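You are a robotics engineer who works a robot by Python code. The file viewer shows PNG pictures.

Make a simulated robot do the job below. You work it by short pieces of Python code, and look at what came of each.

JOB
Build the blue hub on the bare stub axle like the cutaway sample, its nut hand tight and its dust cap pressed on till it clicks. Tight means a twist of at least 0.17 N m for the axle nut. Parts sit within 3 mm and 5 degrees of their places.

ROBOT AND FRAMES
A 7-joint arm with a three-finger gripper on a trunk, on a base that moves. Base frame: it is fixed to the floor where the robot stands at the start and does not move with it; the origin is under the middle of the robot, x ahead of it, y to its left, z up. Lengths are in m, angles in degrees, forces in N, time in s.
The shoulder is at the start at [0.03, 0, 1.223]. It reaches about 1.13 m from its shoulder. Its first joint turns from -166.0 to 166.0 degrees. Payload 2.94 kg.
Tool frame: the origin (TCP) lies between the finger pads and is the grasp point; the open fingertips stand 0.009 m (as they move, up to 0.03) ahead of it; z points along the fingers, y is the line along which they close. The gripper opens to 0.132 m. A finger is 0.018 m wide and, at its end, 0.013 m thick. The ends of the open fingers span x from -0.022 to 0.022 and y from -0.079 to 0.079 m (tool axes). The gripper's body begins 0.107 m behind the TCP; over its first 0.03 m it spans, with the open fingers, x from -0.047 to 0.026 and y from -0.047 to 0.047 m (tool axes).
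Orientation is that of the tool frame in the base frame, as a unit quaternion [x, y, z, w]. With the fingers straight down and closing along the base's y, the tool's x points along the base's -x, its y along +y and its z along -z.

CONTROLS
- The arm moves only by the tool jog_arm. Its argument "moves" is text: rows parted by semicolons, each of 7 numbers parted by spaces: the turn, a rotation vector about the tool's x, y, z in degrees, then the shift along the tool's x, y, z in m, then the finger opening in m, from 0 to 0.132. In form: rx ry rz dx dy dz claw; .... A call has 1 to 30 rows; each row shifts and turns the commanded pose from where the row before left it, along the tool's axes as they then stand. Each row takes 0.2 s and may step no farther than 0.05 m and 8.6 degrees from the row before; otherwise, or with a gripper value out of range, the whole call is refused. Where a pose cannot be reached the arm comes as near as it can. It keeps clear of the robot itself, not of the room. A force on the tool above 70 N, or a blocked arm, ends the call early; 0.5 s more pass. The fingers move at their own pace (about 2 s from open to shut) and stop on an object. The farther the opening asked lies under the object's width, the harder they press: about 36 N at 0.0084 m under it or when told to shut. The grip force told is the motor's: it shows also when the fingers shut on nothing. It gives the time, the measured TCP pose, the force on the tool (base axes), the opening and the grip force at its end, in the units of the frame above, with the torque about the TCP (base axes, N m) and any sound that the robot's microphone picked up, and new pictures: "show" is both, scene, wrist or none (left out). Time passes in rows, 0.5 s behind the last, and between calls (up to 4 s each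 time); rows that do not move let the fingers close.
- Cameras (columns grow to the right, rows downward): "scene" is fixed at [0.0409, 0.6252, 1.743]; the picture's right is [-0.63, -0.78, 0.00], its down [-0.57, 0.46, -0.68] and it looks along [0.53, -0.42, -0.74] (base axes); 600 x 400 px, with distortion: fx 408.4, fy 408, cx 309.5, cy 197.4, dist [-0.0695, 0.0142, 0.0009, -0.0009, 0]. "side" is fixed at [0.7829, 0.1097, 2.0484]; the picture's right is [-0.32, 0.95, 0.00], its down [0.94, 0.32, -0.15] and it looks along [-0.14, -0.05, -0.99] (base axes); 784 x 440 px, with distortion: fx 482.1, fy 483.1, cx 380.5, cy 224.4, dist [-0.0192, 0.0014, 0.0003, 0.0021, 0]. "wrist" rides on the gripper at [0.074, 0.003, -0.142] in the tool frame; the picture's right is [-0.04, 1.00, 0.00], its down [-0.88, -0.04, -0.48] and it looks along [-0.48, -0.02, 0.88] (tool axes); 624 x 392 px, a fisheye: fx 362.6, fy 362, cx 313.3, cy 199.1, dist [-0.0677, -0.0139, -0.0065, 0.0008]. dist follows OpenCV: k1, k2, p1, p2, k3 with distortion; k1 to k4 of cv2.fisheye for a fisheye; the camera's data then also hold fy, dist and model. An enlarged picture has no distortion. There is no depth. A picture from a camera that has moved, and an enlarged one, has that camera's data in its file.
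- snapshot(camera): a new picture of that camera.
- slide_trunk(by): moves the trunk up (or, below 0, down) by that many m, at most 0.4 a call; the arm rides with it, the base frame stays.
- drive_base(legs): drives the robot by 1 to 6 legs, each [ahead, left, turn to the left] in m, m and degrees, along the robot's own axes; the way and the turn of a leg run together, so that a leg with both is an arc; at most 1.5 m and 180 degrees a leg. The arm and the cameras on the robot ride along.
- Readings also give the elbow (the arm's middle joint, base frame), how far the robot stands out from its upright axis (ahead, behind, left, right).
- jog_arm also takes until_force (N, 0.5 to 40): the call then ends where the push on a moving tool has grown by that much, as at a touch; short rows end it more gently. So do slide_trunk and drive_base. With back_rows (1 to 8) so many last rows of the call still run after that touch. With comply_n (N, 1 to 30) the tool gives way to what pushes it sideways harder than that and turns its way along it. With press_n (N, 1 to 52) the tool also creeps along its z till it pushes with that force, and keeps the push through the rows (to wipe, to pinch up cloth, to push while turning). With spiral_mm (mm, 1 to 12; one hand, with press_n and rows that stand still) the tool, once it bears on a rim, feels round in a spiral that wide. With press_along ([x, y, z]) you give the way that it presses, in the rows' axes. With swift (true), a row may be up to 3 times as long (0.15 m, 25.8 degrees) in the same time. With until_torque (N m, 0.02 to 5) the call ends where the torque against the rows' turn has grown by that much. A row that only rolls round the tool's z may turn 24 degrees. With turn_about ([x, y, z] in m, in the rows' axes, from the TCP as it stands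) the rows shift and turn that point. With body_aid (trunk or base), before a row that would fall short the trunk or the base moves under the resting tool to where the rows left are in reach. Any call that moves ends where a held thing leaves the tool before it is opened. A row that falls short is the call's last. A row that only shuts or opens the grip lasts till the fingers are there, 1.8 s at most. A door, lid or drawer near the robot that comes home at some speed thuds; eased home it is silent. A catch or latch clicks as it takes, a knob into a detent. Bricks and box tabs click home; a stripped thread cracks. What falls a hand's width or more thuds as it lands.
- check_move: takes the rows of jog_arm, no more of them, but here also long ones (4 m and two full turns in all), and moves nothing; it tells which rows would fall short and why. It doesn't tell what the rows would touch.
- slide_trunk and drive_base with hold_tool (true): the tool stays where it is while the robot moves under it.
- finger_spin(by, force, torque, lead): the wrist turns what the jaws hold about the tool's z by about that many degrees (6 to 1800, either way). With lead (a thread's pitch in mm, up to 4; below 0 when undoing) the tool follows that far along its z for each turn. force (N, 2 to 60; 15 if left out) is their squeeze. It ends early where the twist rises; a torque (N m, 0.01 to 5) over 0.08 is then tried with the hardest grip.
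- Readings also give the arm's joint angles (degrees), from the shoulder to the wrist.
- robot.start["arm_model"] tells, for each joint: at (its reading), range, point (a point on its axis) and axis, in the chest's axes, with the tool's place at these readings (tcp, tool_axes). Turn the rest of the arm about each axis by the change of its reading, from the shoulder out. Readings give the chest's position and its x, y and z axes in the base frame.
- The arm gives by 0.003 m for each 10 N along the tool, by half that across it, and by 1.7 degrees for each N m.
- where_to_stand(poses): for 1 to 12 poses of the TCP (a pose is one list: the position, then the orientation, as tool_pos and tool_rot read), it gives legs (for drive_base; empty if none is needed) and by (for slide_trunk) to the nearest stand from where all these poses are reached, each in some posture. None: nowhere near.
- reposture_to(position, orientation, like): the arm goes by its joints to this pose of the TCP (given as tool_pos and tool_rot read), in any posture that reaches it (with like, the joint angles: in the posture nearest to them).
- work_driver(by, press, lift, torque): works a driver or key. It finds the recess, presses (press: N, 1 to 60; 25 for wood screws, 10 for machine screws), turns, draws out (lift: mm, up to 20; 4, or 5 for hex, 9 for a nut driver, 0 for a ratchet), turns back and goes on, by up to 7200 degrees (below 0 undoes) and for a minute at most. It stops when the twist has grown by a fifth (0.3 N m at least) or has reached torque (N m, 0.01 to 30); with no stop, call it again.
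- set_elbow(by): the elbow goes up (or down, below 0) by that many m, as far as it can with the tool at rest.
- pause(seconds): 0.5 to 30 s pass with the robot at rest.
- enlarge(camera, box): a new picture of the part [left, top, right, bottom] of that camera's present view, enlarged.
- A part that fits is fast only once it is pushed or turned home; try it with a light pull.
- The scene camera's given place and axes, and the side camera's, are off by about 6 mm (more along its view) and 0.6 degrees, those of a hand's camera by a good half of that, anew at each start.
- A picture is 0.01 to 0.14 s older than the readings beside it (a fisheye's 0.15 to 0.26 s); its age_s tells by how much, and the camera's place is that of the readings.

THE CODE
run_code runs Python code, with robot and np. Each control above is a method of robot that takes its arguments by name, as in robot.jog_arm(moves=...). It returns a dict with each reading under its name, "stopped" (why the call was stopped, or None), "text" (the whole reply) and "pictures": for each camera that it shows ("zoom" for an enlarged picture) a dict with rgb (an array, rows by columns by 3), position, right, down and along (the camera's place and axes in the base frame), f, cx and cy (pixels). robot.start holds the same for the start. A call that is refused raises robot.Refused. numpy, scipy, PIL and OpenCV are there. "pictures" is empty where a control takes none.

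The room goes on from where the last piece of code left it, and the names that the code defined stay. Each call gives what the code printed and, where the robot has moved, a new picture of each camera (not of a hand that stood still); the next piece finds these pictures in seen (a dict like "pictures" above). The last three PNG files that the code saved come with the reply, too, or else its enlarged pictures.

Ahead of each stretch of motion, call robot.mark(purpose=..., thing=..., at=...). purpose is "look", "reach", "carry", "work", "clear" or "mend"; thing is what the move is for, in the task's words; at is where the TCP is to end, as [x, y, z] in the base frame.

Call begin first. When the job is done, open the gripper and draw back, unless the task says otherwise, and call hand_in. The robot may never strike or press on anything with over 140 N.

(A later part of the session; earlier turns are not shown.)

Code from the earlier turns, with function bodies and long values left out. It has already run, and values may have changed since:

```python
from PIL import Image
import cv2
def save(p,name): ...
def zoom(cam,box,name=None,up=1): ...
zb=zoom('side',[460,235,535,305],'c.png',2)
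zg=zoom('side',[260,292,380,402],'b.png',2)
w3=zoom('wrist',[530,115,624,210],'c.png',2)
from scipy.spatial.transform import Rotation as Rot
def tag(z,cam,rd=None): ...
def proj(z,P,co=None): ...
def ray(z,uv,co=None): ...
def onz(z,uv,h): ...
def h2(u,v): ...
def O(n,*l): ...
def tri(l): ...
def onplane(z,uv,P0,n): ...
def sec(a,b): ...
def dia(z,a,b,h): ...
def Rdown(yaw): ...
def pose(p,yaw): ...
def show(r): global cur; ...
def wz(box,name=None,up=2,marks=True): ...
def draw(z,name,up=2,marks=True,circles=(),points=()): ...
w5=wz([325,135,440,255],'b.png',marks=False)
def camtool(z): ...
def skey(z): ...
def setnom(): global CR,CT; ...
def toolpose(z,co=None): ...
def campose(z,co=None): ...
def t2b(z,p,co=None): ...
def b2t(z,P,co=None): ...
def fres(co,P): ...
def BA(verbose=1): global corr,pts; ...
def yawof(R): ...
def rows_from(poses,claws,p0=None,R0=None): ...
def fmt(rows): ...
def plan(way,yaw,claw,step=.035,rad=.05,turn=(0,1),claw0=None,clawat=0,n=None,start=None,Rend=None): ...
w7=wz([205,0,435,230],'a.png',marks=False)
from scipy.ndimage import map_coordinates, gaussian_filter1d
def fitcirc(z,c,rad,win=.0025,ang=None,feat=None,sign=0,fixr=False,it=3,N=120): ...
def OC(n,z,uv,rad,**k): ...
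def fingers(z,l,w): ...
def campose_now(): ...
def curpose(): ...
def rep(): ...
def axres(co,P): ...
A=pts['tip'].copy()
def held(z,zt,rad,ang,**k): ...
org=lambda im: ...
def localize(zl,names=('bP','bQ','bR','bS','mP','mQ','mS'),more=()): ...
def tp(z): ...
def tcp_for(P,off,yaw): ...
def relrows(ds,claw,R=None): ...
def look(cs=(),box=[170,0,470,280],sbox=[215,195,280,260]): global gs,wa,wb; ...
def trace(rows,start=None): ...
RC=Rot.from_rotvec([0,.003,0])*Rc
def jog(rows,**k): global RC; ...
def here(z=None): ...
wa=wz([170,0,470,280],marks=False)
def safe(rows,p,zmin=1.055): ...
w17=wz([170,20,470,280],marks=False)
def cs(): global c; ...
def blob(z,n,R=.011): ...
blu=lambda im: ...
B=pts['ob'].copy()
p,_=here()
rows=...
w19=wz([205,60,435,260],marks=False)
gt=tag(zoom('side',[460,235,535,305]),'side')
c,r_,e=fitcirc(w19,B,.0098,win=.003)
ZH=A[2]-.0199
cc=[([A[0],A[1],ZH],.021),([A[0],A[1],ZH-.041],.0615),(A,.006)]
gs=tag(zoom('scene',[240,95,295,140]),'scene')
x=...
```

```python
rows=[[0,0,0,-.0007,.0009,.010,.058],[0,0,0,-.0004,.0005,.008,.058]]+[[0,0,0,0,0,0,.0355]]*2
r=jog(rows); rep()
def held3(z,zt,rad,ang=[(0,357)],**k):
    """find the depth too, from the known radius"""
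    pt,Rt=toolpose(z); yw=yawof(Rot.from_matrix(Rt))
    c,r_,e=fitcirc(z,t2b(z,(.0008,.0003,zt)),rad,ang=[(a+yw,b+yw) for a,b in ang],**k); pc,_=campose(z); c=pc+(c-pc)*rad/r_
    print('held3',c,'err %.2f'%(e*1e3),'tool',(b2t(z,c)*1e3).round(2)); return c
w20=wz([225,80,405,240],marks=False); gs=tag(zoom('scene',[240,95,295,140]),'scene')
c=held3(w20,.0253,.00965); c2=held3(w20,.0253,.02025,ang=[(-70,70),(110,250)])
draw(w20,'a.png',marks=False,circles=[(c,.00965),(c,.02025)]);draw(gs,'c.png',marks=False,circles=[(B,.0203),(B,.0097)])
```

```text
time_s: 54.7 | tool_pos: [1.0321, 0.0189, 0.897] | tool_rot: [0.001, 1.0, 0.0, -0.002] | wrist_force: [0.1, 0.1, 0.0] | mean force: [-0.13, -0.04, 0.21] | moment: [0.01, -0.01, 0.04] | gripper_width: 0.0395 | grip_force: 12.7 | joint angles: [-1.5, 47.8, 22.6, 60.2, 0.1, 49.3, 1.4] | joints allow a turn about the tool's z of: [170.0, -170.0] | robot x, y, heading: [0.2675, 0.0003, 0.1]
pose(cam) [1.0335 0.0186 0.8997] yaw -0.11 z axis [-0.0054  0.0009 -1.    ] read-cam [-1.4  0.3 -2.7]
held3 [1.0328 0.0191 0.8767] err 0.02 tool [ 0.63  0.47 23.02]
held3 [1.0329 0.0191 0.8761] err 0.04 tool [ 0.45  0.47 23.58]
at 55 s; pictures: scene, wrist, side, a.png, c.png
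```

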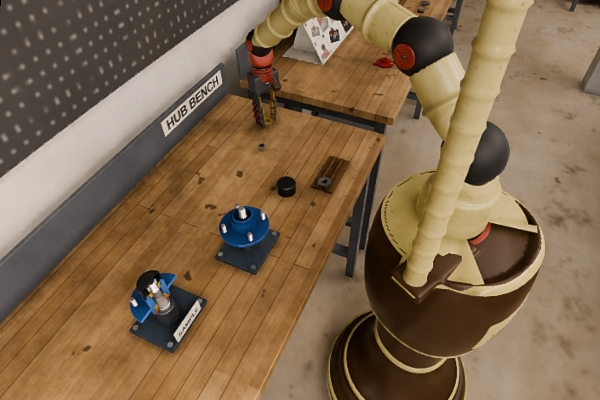

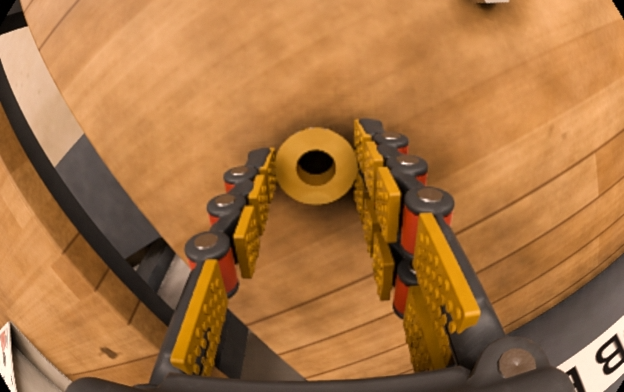

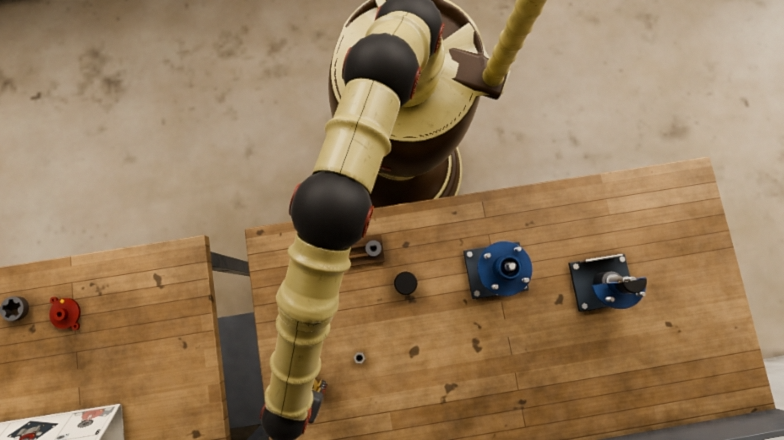

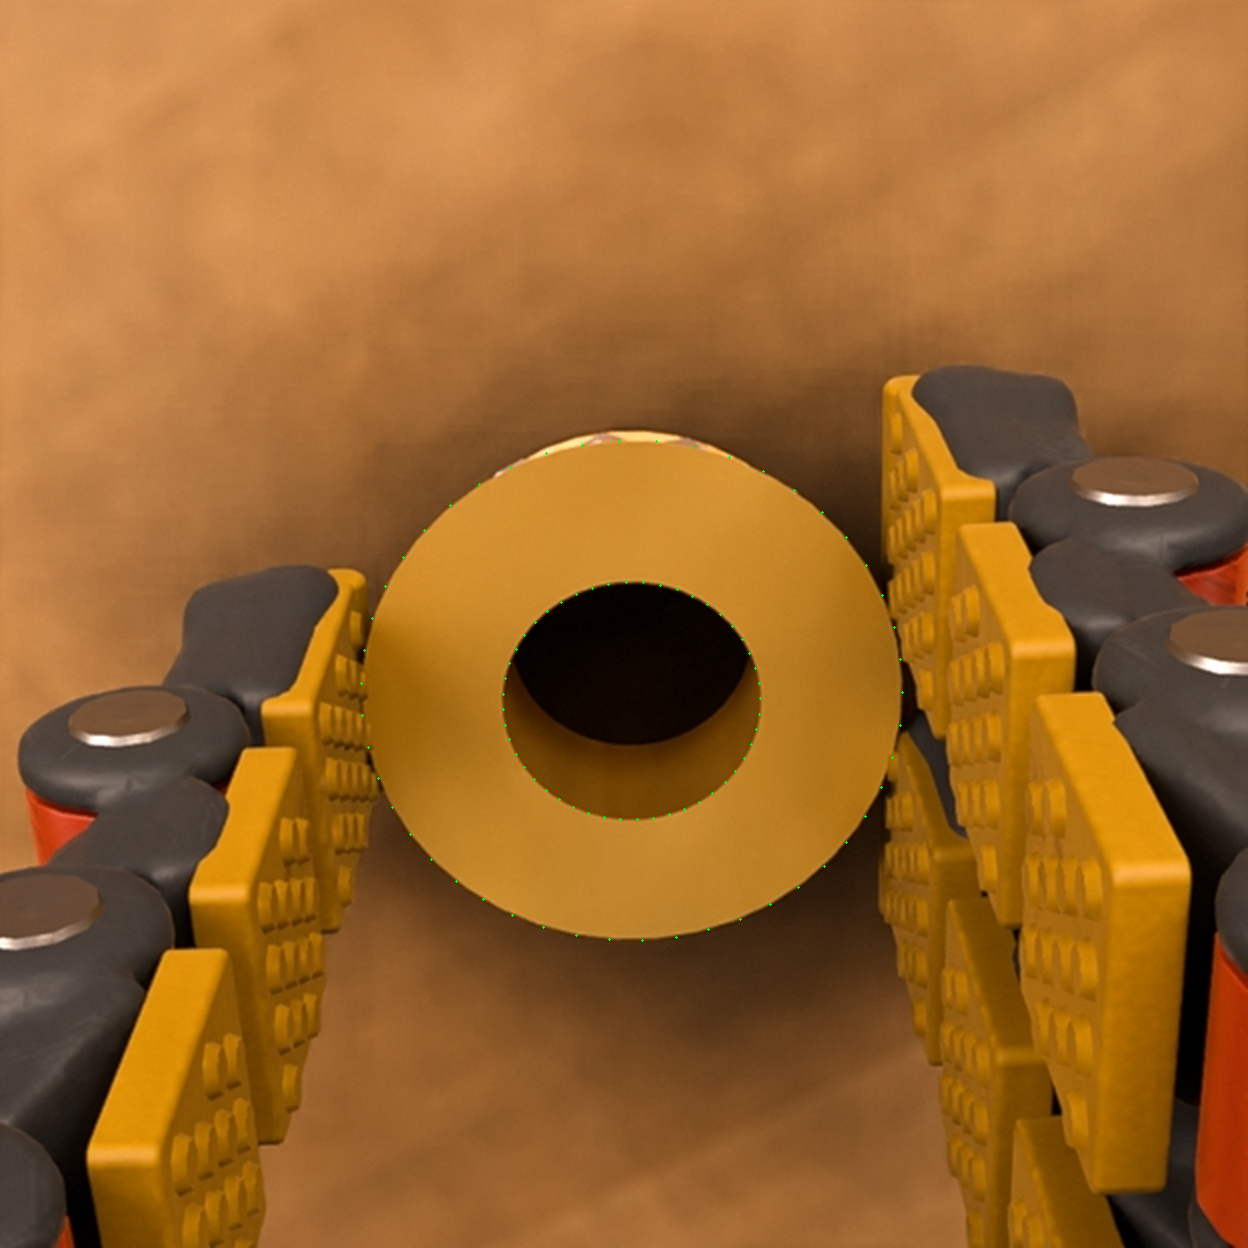

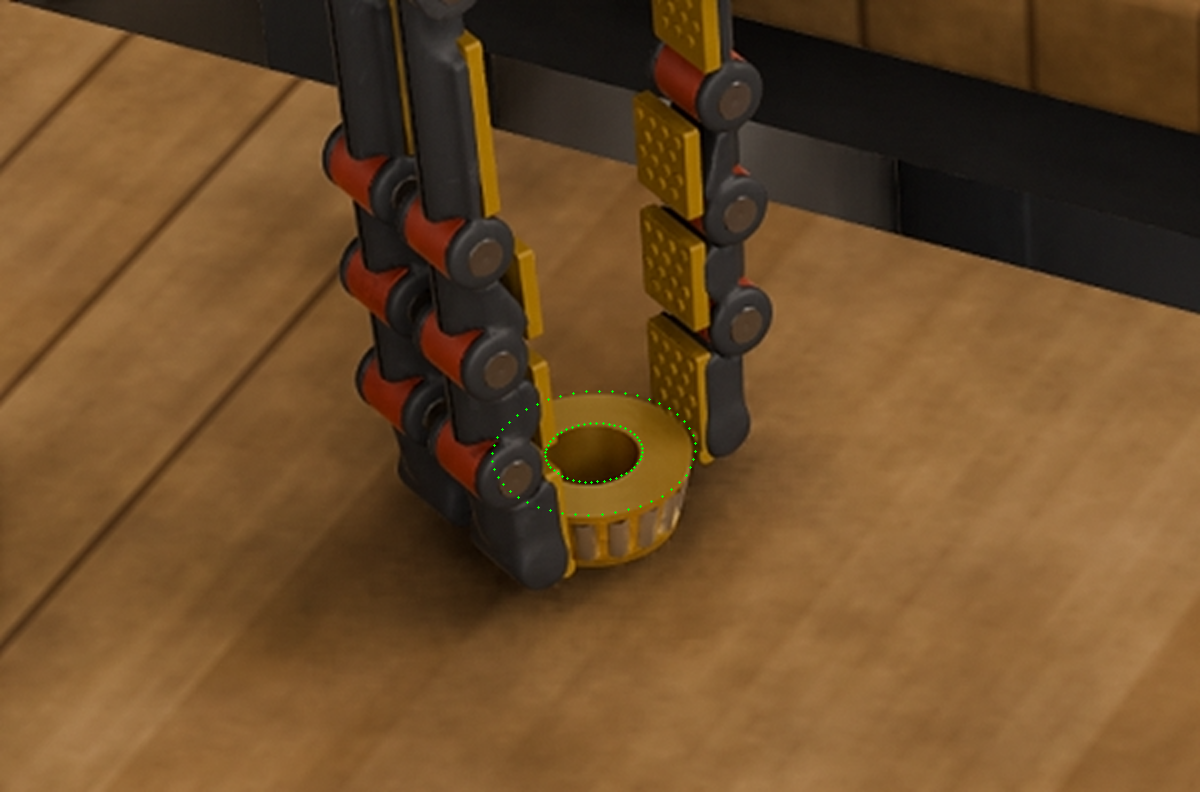

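```python
off=np.array([.0005,.0005,.038])
T=tcp_for(A+[0,0,.007],off,0)
robot.mark(purpose='carry',thing='outer bearing',at=[float(T[0]),float(T[1]),1.025])
p,_=here()
rows=plan([[p[0],p[1],.98],[T[0]+.06,T[1]-.05,1.09],[T[0],T[1],1.09],T],0,.0355,step=.045,start=(p,RC)); print(len(rows))
r=jog(rows); rep()
def cs():
    global c
    c=held3(wa,.0234,.00965,win=.0015); c2=held3(wa,.0234,.02025,ang=[(-70,70),(110,250)],win=.0015); c,_=held(wa,.0234,.00965,[(0,357)],win=.0015)
    return [(c,.00965),(c,.02025),(c-[0,0,.0145],.017),(c-[0,0,.0145],.00965),(A,.006),([A[0],A[1],ZH],.021)]
look(cs,box=[200,0,440,230],sbox=[215,180,280,245]); print(A)
```

```text
19
time_s: 59.0 | tool_pos: [0.6317, 0.3568, 1.0591] | tool_rot: [0.001, 1.0, 0.0, -0.002] | wrist_force: [-0.8, -0.2, -0.8] | moment: [-0.01, 0.04, 0.01] | gripper_width: 0.0395 | grip_force: 13.2 | joint angles: [-46.7, 3.0, 32.0, 102.3, 0.3, 42.6, 46.5] | joints allow a turn about the tool's z of: [120.0, -220.0] | robot x, y, heading: [0.2675, 0.0003, 0.1]
pose(cam) [0.6309 0.3568 1.0612] yaw -0.01 z axis [-0.0047 -0.0025 -1.    ] read-cam [ 0.8 -0.  -2.1]
loc ['bQ', 'bQ', 'mP', 'mS'] [ 0.  -0.1  0.3  0.5 -0.1 -0.3 -0.3  0.3] corr [ 0.55 -0.08 -0.19] [-0.02 -0.04 -0.03] pose [0.6315 0.3567 1.061 ] yaw -0.04 [-0.004 -0.003 -1.   ]
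held3 [0.6306 0.3571 1.0382] err 0.03 tool [ 0.76  0.45 22.79]
held3 [0.6309 0.3571 1.0374] err 0.04 tool [ 0.49  0.44 23.62]
held [0.6309 0.3571 1.0376] dia 19.37 err 0.03 tool [ 0.49  0.44 23.4 ]
[0.6294 0.3563 1.0143]
at 59 s; pictures: scene, wrist, side, a.png, c.png
```

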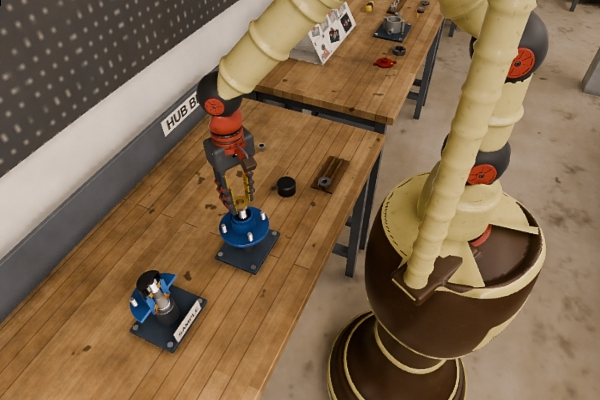

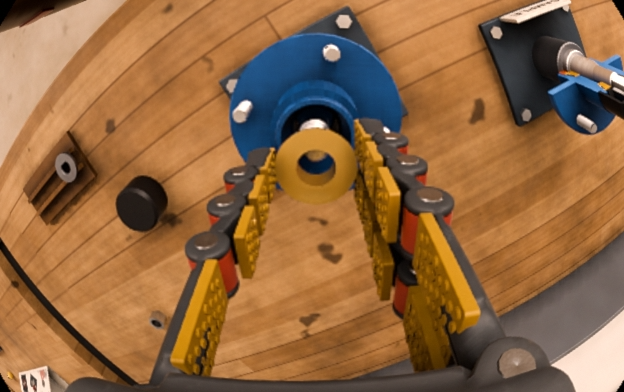

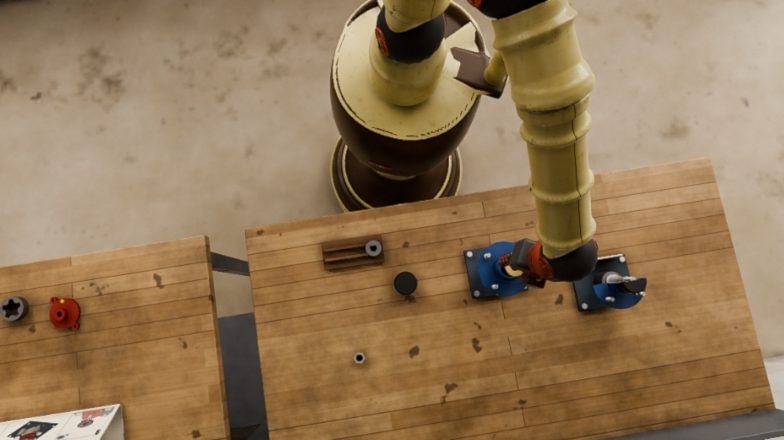

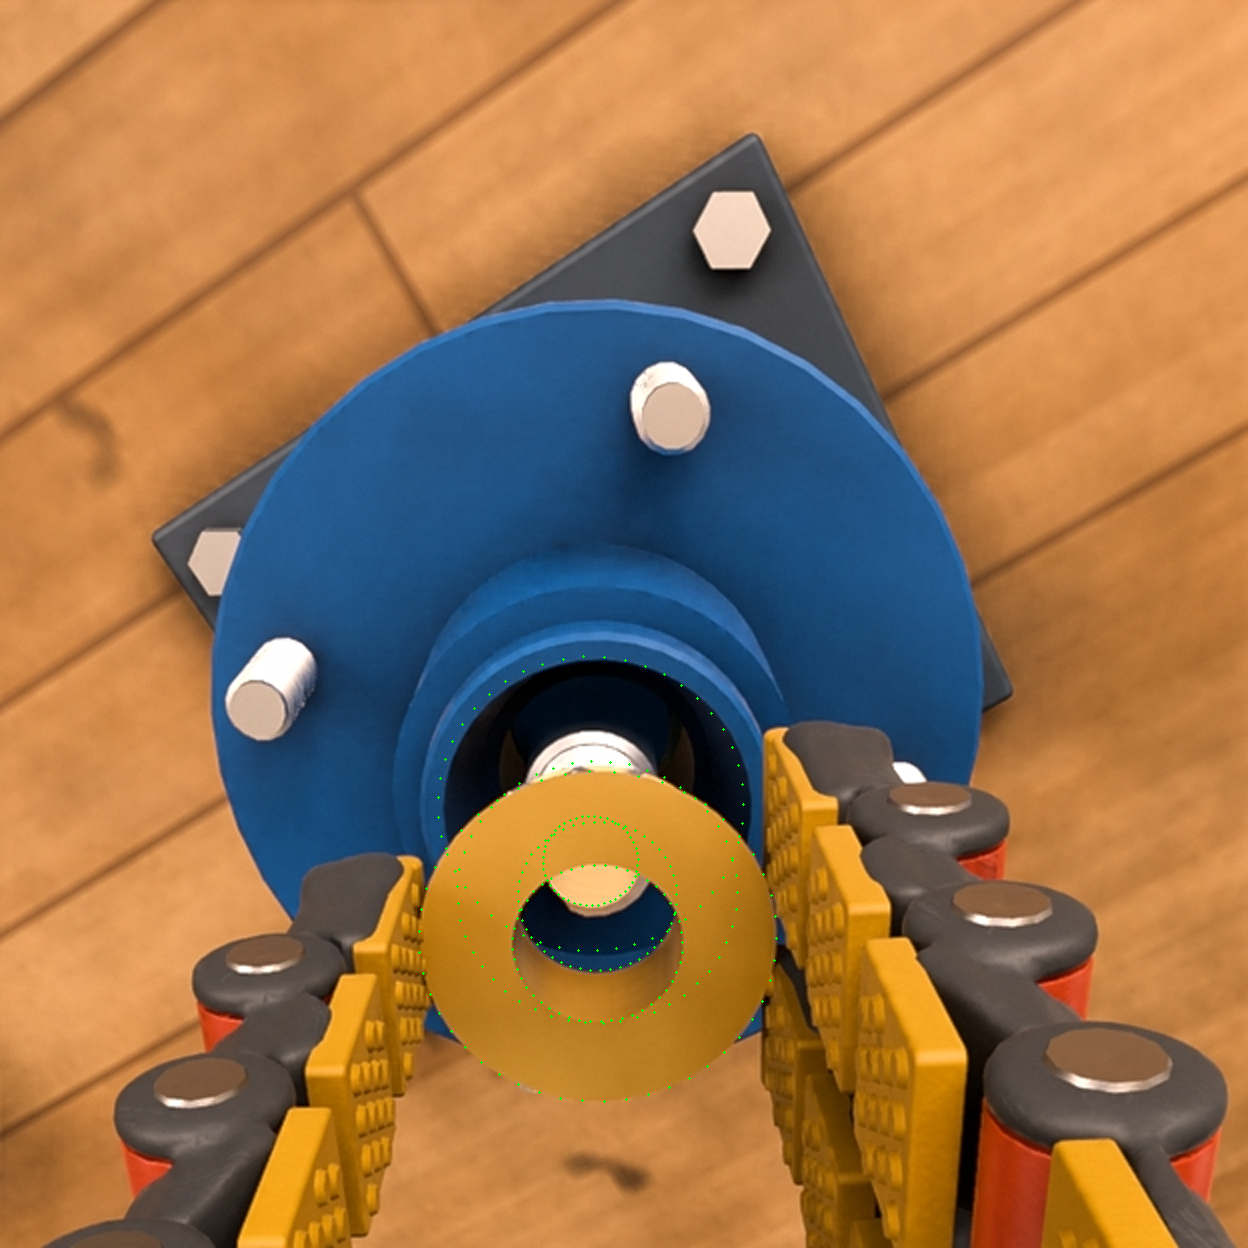

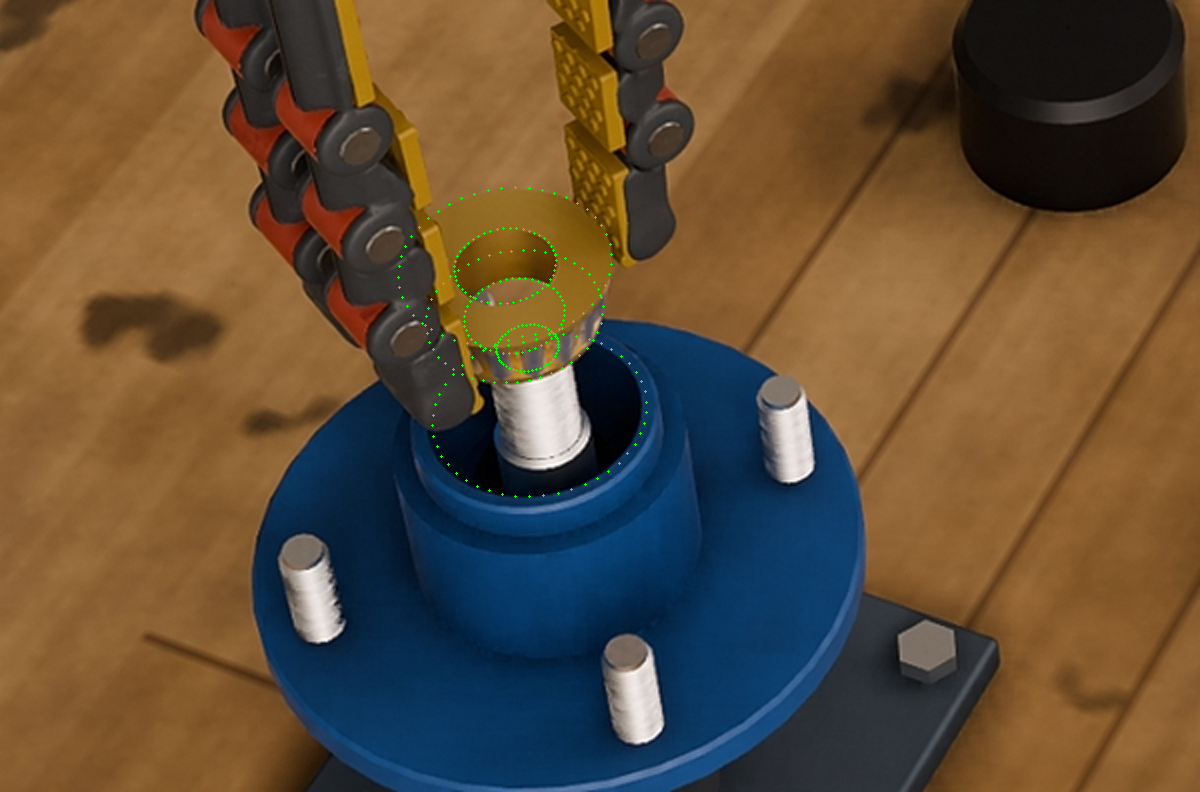

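```python
rows=relrows([[-.0013,-.0006,-.003]]+[[0,0,-.005]]*5,.0355,RC)
r=jog(rows,until_force=4); rep()
def cs():
    global c
    c=t2b(wa,(.0005,.00044,.0234)); held3(wa,.0234,.02025,ang=[(-70,70),(110,250)],win=.0015); print(c)
    return [(c,.00965),(c,.02025),(A,.006),([A[0],A[1],ZH],.021)]
look(cs,box=[200,0,440,230],sbox=[215,180,280,245]); print(A); print(fitcirc(wa,A,.006,win=.0008))
```

```text
time_s: 60.8 | tool_pos: [0.6298, 0.3572, 1.0302] | tool_rot: [0.001, 1.0, 0.0, -0.002] | wrist_force: [-0.7, 0.2, -0.7] | moment: [-0.03, 0.01, 0.03] | gripper_width: 0.0395 | grip_force: 13.9 | joint angles: [-46.8, 4.7, 33.7, 102.3, 0.3, 39.2, 46.5] | joints allow a turn about the tool's z of: [120.0, -220.0] | robot x, y, heading: [0.2675, 0.0003, 0.1]
pose(cam) [0.6294 0.3574 1.0321] yaw -0.02 z axis [-0.0044 -0.0014 -1.    ] read-cam [ 0.4 -0.2 -1.9]
loc ['bQ', 'bQ', 'mP', 'mS'] [-0.3  0.2  0.2 -0.3 -0.1 -0.2  0.2  0.5] corr [ 0.71 -1.27  0.2 ] [-0.04 -0.05  0.01] pose [0.6301 0.3561 1.0323] yaw -0.01 [-0.0036 -0.0021 -1.    ]
held3 [0.6294 0.3565 1.009 ] err 0.04 tool [ 0.63  0.44 23.24]
[0.6295 0.3565 1.0089]
[0.6294 0.3563 1.0143]
(array([0.6295, 0.3565, 1.0143]), np.float64(0.00595897649596281), np.float64(4.427243060051069e-05))
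at 61 s; pictures: scene, wrist, side, a.png, c.png
```

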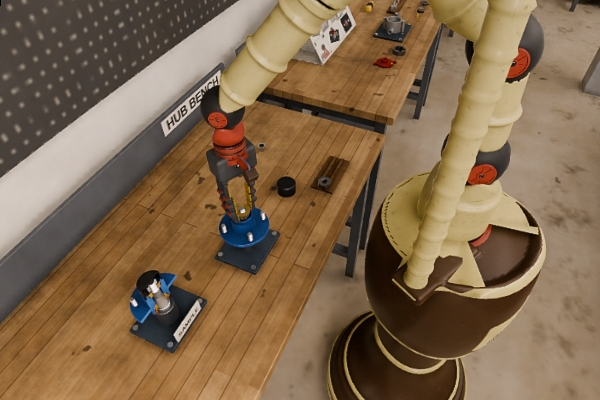

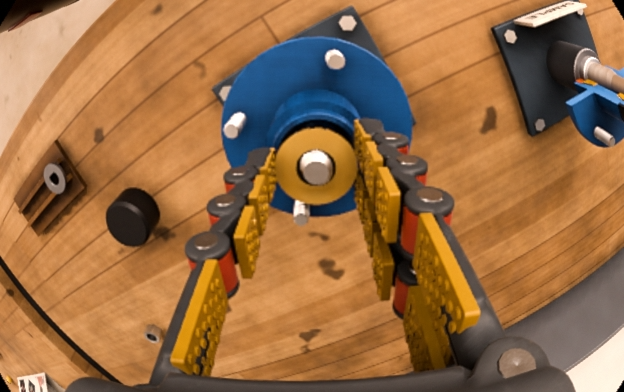

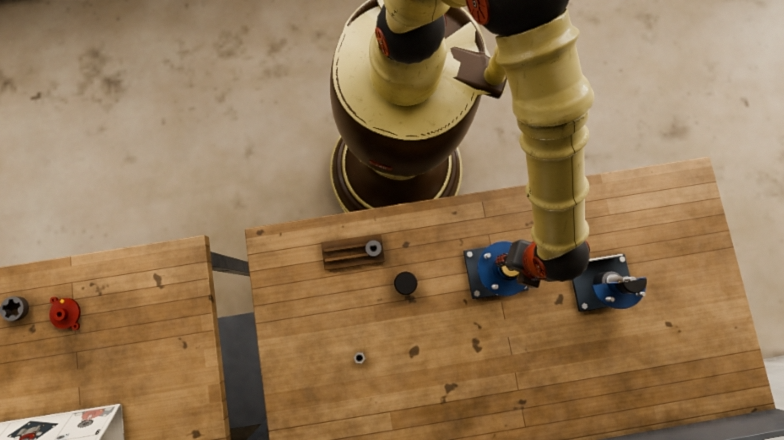

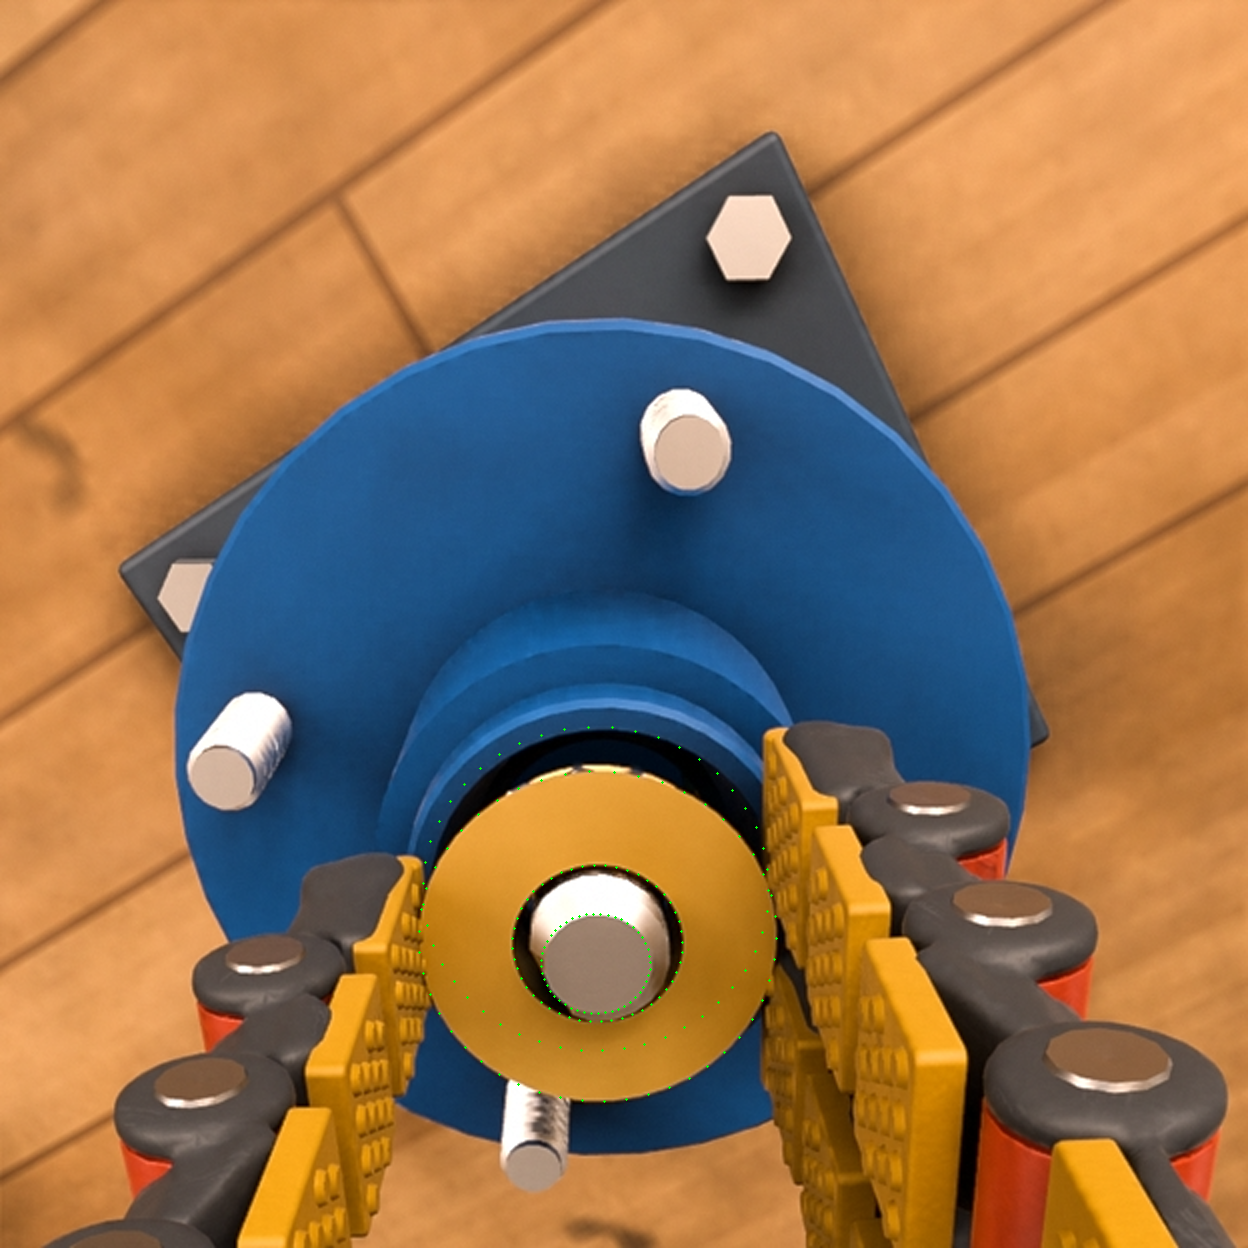

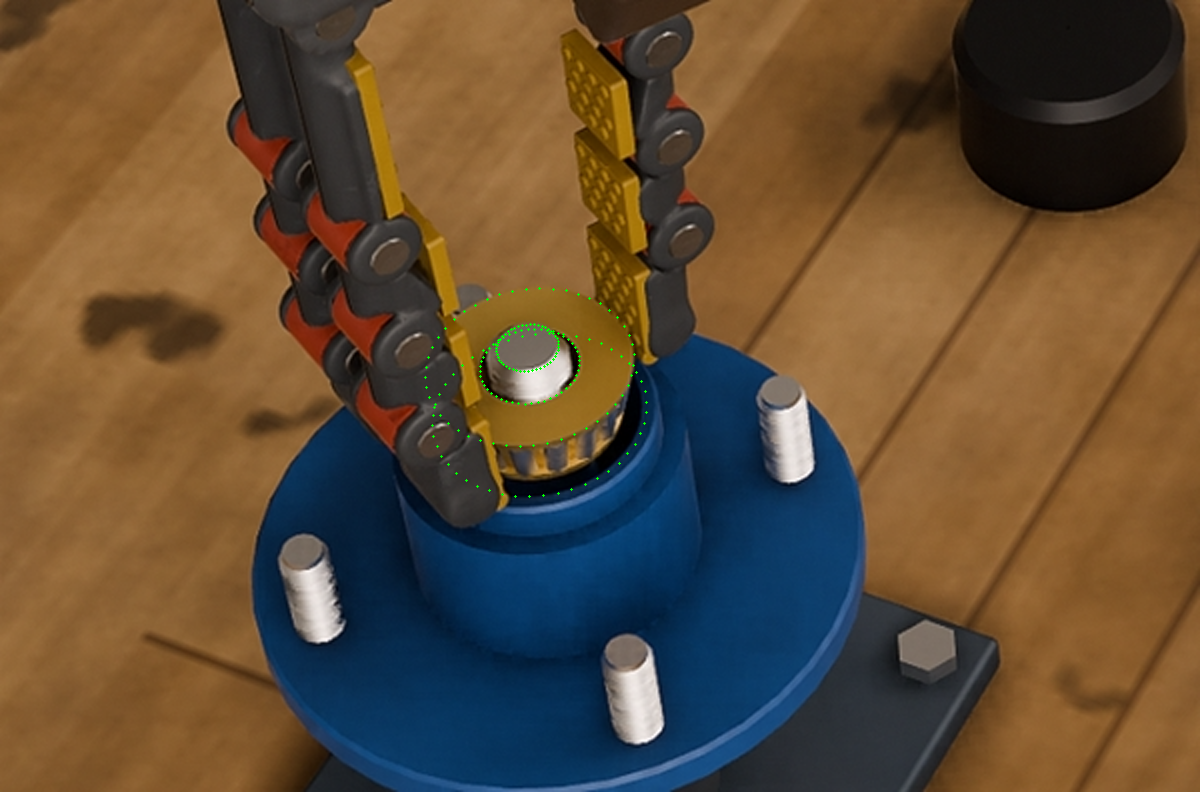

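```python
rows=relrows([[0,0,-.003],[0,0,-.0025],[0,0,-.0015]],.0355,RC)
r=jog(rows,until_force=3); rep()
if not r['stopped']:
    robot.mark(purpose='clear',thing='outer bearing',at=[float(a) for a in r['tool_pos']])
    r=jog([[0,0,0,0,0,0,.054]])
look([(A,.006),([A[0],A[1],ZH],.021),([A[0],A[1],ZH-.0037],.00965)],box=[220,50,420,230],sbox=[215,180,280,245])
```

```text
time_s: 61.7 | tool_pos: [0.6303, 0.3561, 1.0245] | tool_rot: [0.001, 1.0, 0.0, -0.002] | wrist_force: [0.2, -0.3, -0.7] | moment: [0.02, 0.03, -0.01] | gripper_width: 0.0395 | grip_force: 13.2 | joint angles: [-46.8, 5.2, 34.1, 102.2, 0.3, 38.4, 46.6] | joints allow a turn about the tool's z of: [120.0, -220.0] | robot x, y, heading: [0.2675, 0.0003, 0.1]
pose(cam) [0.629  0.3561 1.0246] yaw -0.08 z axis [-0.0061 -0.0018 -1.    ] read-cam [ 1.3 -0.  -0.1]
time_s: 62.5 | tool_pos: [0.6301, 0.3557, 1.0248] | tool_rot: [0.001, 1.0, -0.001, -0.003] | wrist_force: [0.7, 0.0, 0.5] | mean force: [0.0, -0.12, 0.11] | moment: [-0.03, 0.0, 0.01] | gripper_width: 0.0535 | grip_force: 0.1 | joint angles: [-46.7, 5.2, 34.1, 102.2, 0.3, 38.5, 46.5] | joints allow a turn about the tool's z of: [120.0, -220.0] | robot x, y, heading: [0.2675, 0.0003, 0.1]
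loc ['bQ', 'mP', 'mS'] [-0.2  0.4 -0.2 -0.2  0.4  0.3] corr [ 0.67 -0.17  0.25] [ 0.02 -0.05  0.02] pose [0.6296 0.3557 1.025 ] yaw -0.06 [-0.0062 -0.0022 -1.    ]
at 63 s; pictures: scene, wrist, side, a.png, c.png
```

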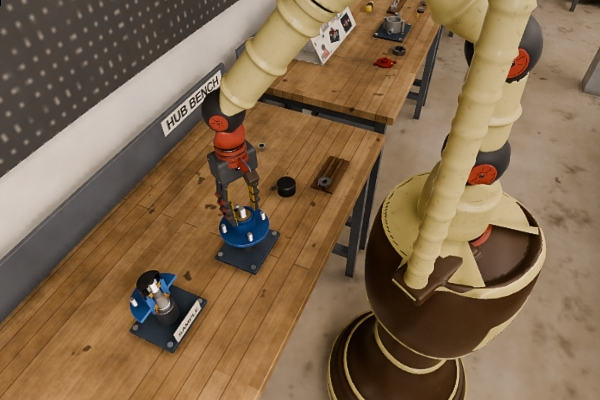

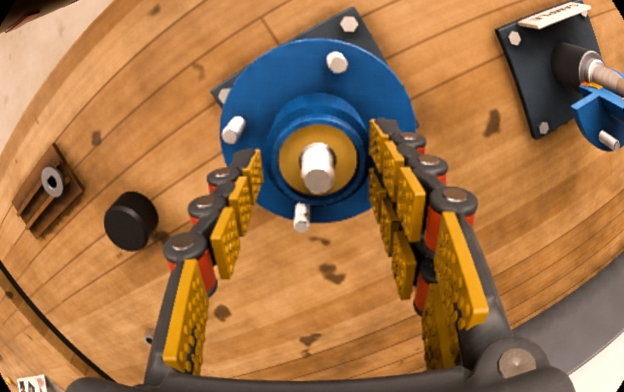

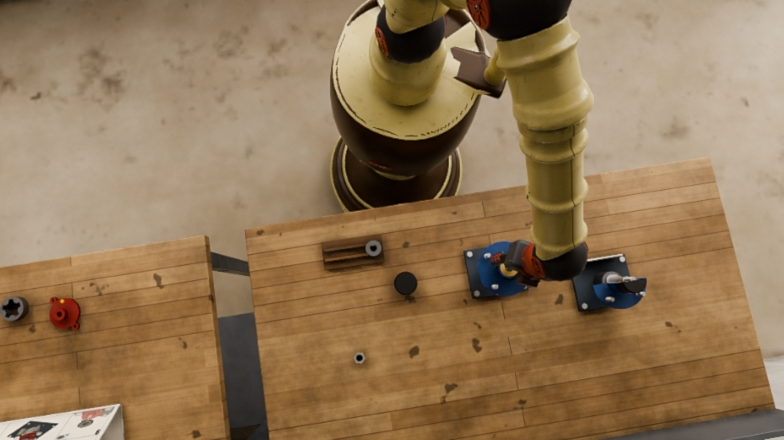

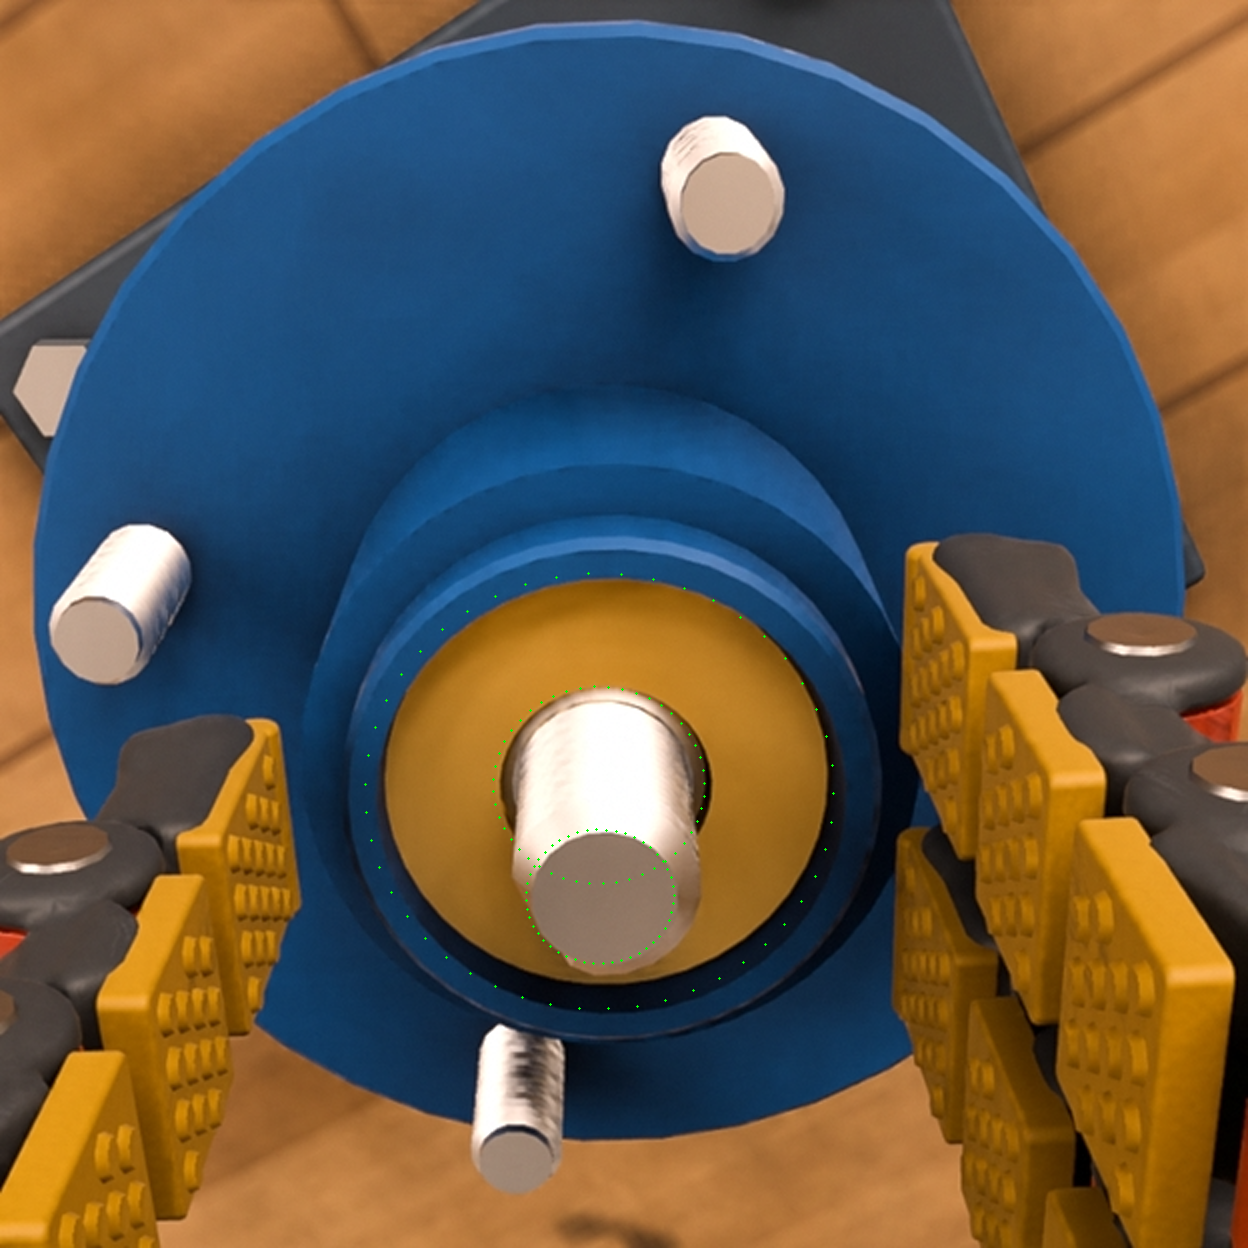

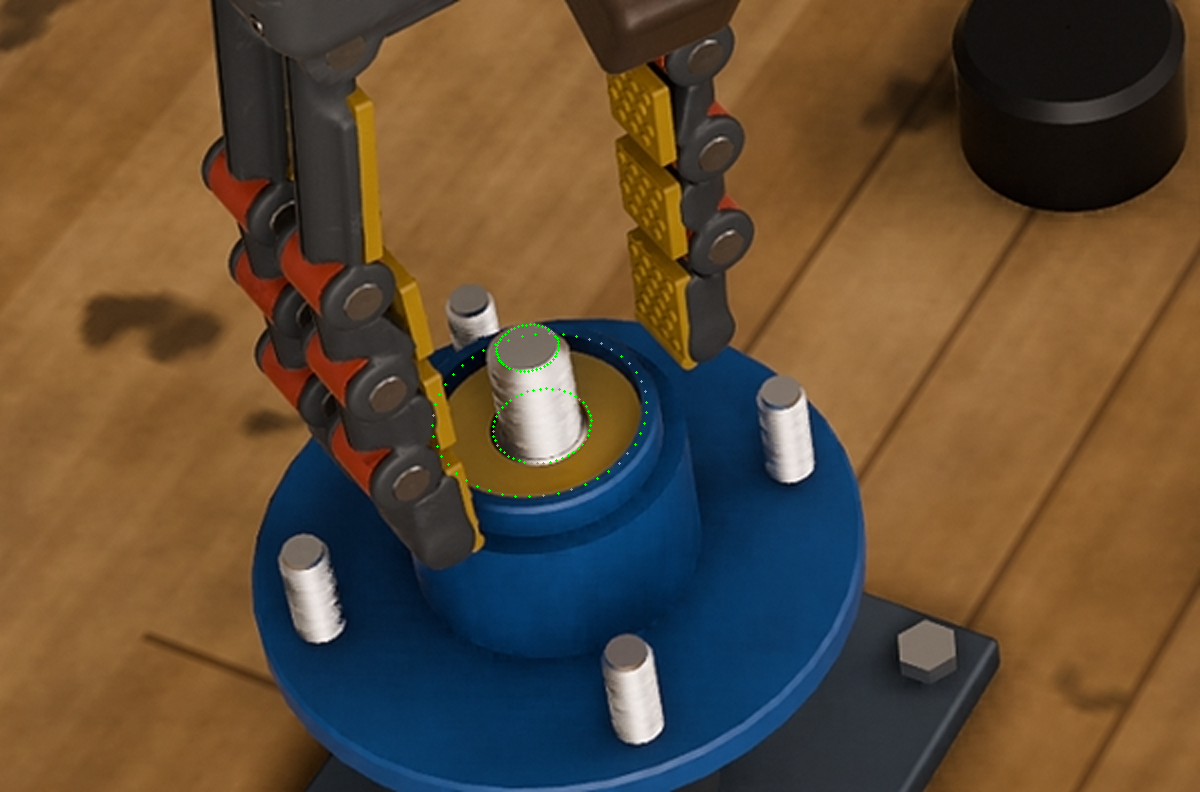

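```python
u=pts['bQ']-pts['bP']+pts['bR']-pts['bS']; u[2]=0; u/=np.linalg.norm(u); v=np.array([u[1],-u[0],0]); print('plate v',np.degrees(np.arctan2(v[1],v[0])))
def fitline(z,c,nang,d,half,win=.001,sign=0,feat=None):
    n=np.array([np.cos(np.radians(nang)),np.sin(np.radians(nang)),0]); t_=np.array([-n[1],n[0],0])
    s=np.linspace(-half,half,25); t=np.linspace(-win,win,121); P=c+s[:,None,None]*t_+(d+t)[None,:,None]*n; q=proj(z,P)
    F=z['rgb'].astype(float).sum(2) if feat is None else feat(z['rgb'].astype(float))
    g=gaussian_filter1d(map_coordinates(F,[q[...,1],q[...,0]],order=1),5,axis=1,order=1,mode='nearest'); g=np.abs(g) if sign==0 else sign*g
    e=d+t[g.argmax(1)]; k=np.polyfit(s,e,1); return nang-np.degrees(np.arctan(k[0])),k[1]*1e3,np.std(e-np.polyval(k,s))*1e3
Wp=pts['washer'].copy()
print('washer flat',fitline(w7,Wp-[0,0,.0007],207.7,.0066,.004,sign=1))
print('washer bore',fitcirc(w7,Wp-[0,0,.0007],.0085,ang=[(-90,150)],sign=1,win=.001),fitcirc(w7,Wp,.019,feat=lambda im:im[...,2]/(im[...,0]+10),sign=-1))
print('axle flat',fitline(gt,np.array([A[0],A[1],.990]),297.7,.0063,.0035,sign=1),fitline(zb,np.array([A[0],A[1],.990]),297.7,.0063,.0035,sign=1))
for a in [(893,384),(902,430)]: print(onz(zb,h2(*a),.990)-A)
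im=gt['rgb'][160:240,425:520]; save(cv2.resize(im,None,fx=9,fy=9,interpolation=cv2.INTER_CUBIC),'a.png')
n=-u; fl=[np.array([A[0],A[1],h])+.0063*n+s*v for h in (.990,1.0,1.012) for s in (-.0049,.0049)]
draw(w3,'b.png',up=4,marks=False,points=fl); save(np.array(Image.open('b.png'))[1600:1950,1500:1980].repeat(2,0).repeat(2,1),'b.png')
```

```text
plate v 27.919765880952102
washer flat (np.float64(206.46392517282408), np.float64(6.855333333333336), np.float64(0.08348964826564641))
washer bore (array([0.6766, 0.0558, 0.8791]), np.float64(0.008390827509955838), np.float64(1.4360808656143503e-05)) (array([0.6767, 0.0557, 0.8798]), np.float64(0.01909958270864661), np.float64(2.024618744056808e-05))
axle flat (np.float64(297.9417741620188), np.float64(6.151333333333337), np.float64(0.06837403415777486)) (np.float64(297.71511097446626), np.float64(6.155333333333336), np.float64(0.06777514356657688))
[-0.0011 -0.0074 -0.0243]
[ 0.006  -0.0036 -0.0243]
at 63 s; pictures: a.png, b.png
```

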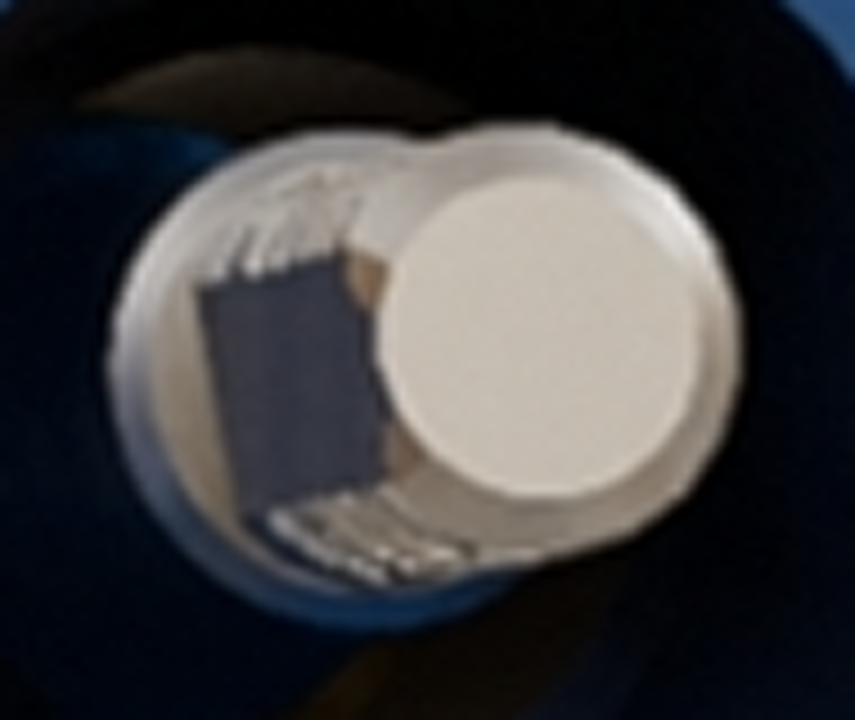

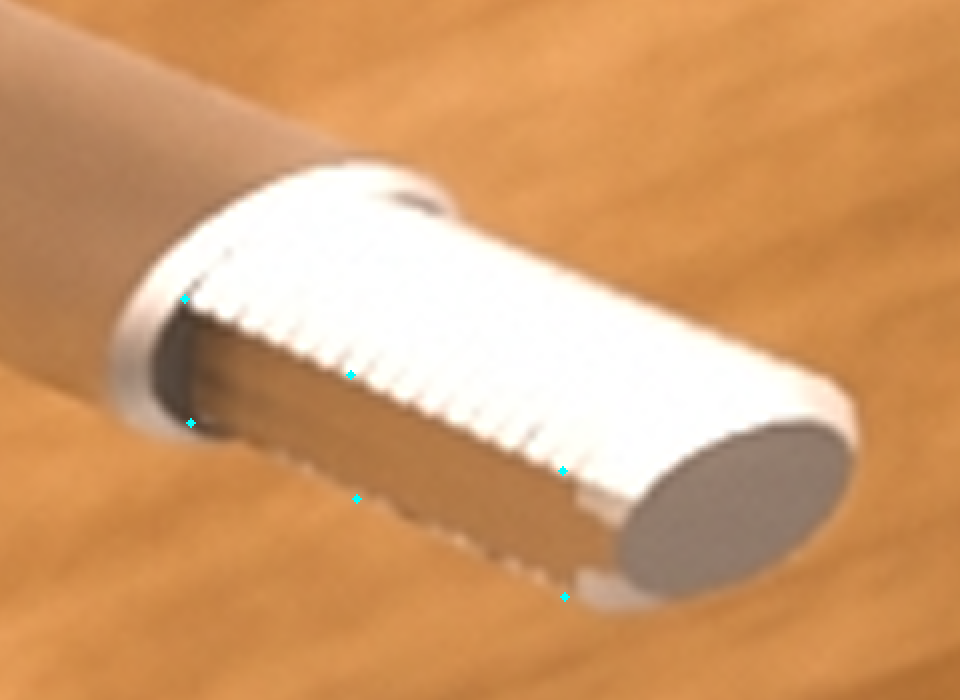

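```python
YV=np.degrees(np.arctan2(v[1],v[0]))-90
# the measured tilt has stayed about 0.25 deg to one side over the last poses: take it into the tracked command
RC=Rot.from_rotvec([-.001,.003,0])*RC; print(RC.apply([0,0,1]))
p,_=here(wa)
robot.mark(purpose='reach',thing='D washer',at=[float(Wp[0]),float(Wp[1]),0.905])
rows=plan([[p[0],p[1],1.095],[Wp[0]-.007,Wp[1]+.045,1.0],Wp+[0,0,.085],Wp+[0,0,.042]],YV,.054,step=.042,rad=.04,start=(p,RC),turn=(.1,.9)); print(len(rows))
safe(rows,p)
r=jog(rows); rep()
w21=wz([215,60,425,250],marks=False); gs=tag(zoom('scene',[300,150,355,197]),'scene')
gry=lambda im:im[...,2]/(im[...,0]+10)
c=held3(w21,.042,.0191,ang=[(-100,100)],feat=gry,sign=-1,win=.004)
c2=fitcirc(w21,Wp,.0191,ang=[(-100+YV,100+YV)],feat=gry,sign=-1,win=.004); print(c2,b2t(w21,c2[0]))
draw(w21,'a.png',marks=False,circles=[(c,.0191),(c,.0084)])
draw(gs,'c.png',marks=False,circles=[(Wp,.0191)],points=[t2b(w21,(a,s*.0273,.030))+(Wp-c) for a,s in [(.022,1),(.004,1),(-.004,1),(-.022,1),(.009,-1),(-.009,-1)]])
```

```text
[-0.003 -0.001 -1.   ]
14
time_s: 65.8 | tool_pos: [0.6776, 0.055, 0.9189] | tool_rot: [0.517, 0.856, 0.001, 0.001] | wrist_force: [-0.7, 0.8, -0.5] | moment: [0.0, -0.01, -0.02] | gripper_width: 0.0535 | grip_force: 0.0 | joint angles: [-8.1, 2.5, 45.2, 112.8, 0.5, 19.1, 69.8] | joints allow a turn about the tool's z of: [100.0, -240.0] | robot x, y, heading: [0.2675, 0.0003, 0.1]
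pose(cam) [0.6783 0.0545 0.9222] yaw -62.18 z axis [ 0.0033  0.0025 -1.    ] read-cam [-0.7  0.5 -3.3]
held3 [0.6791 0.0557 0.8802] err 0.03 tool [ 0.68  1.16 42.05]
(array([0.6792, 0.0556, 0.8798]), np.float64(0.019148498650686355), np.float64(2.760104224880204e-05)) [0.0005 0.0012 0.0425]
at 66 s; pictures: scene, wrist, side, a.png, c.png
```

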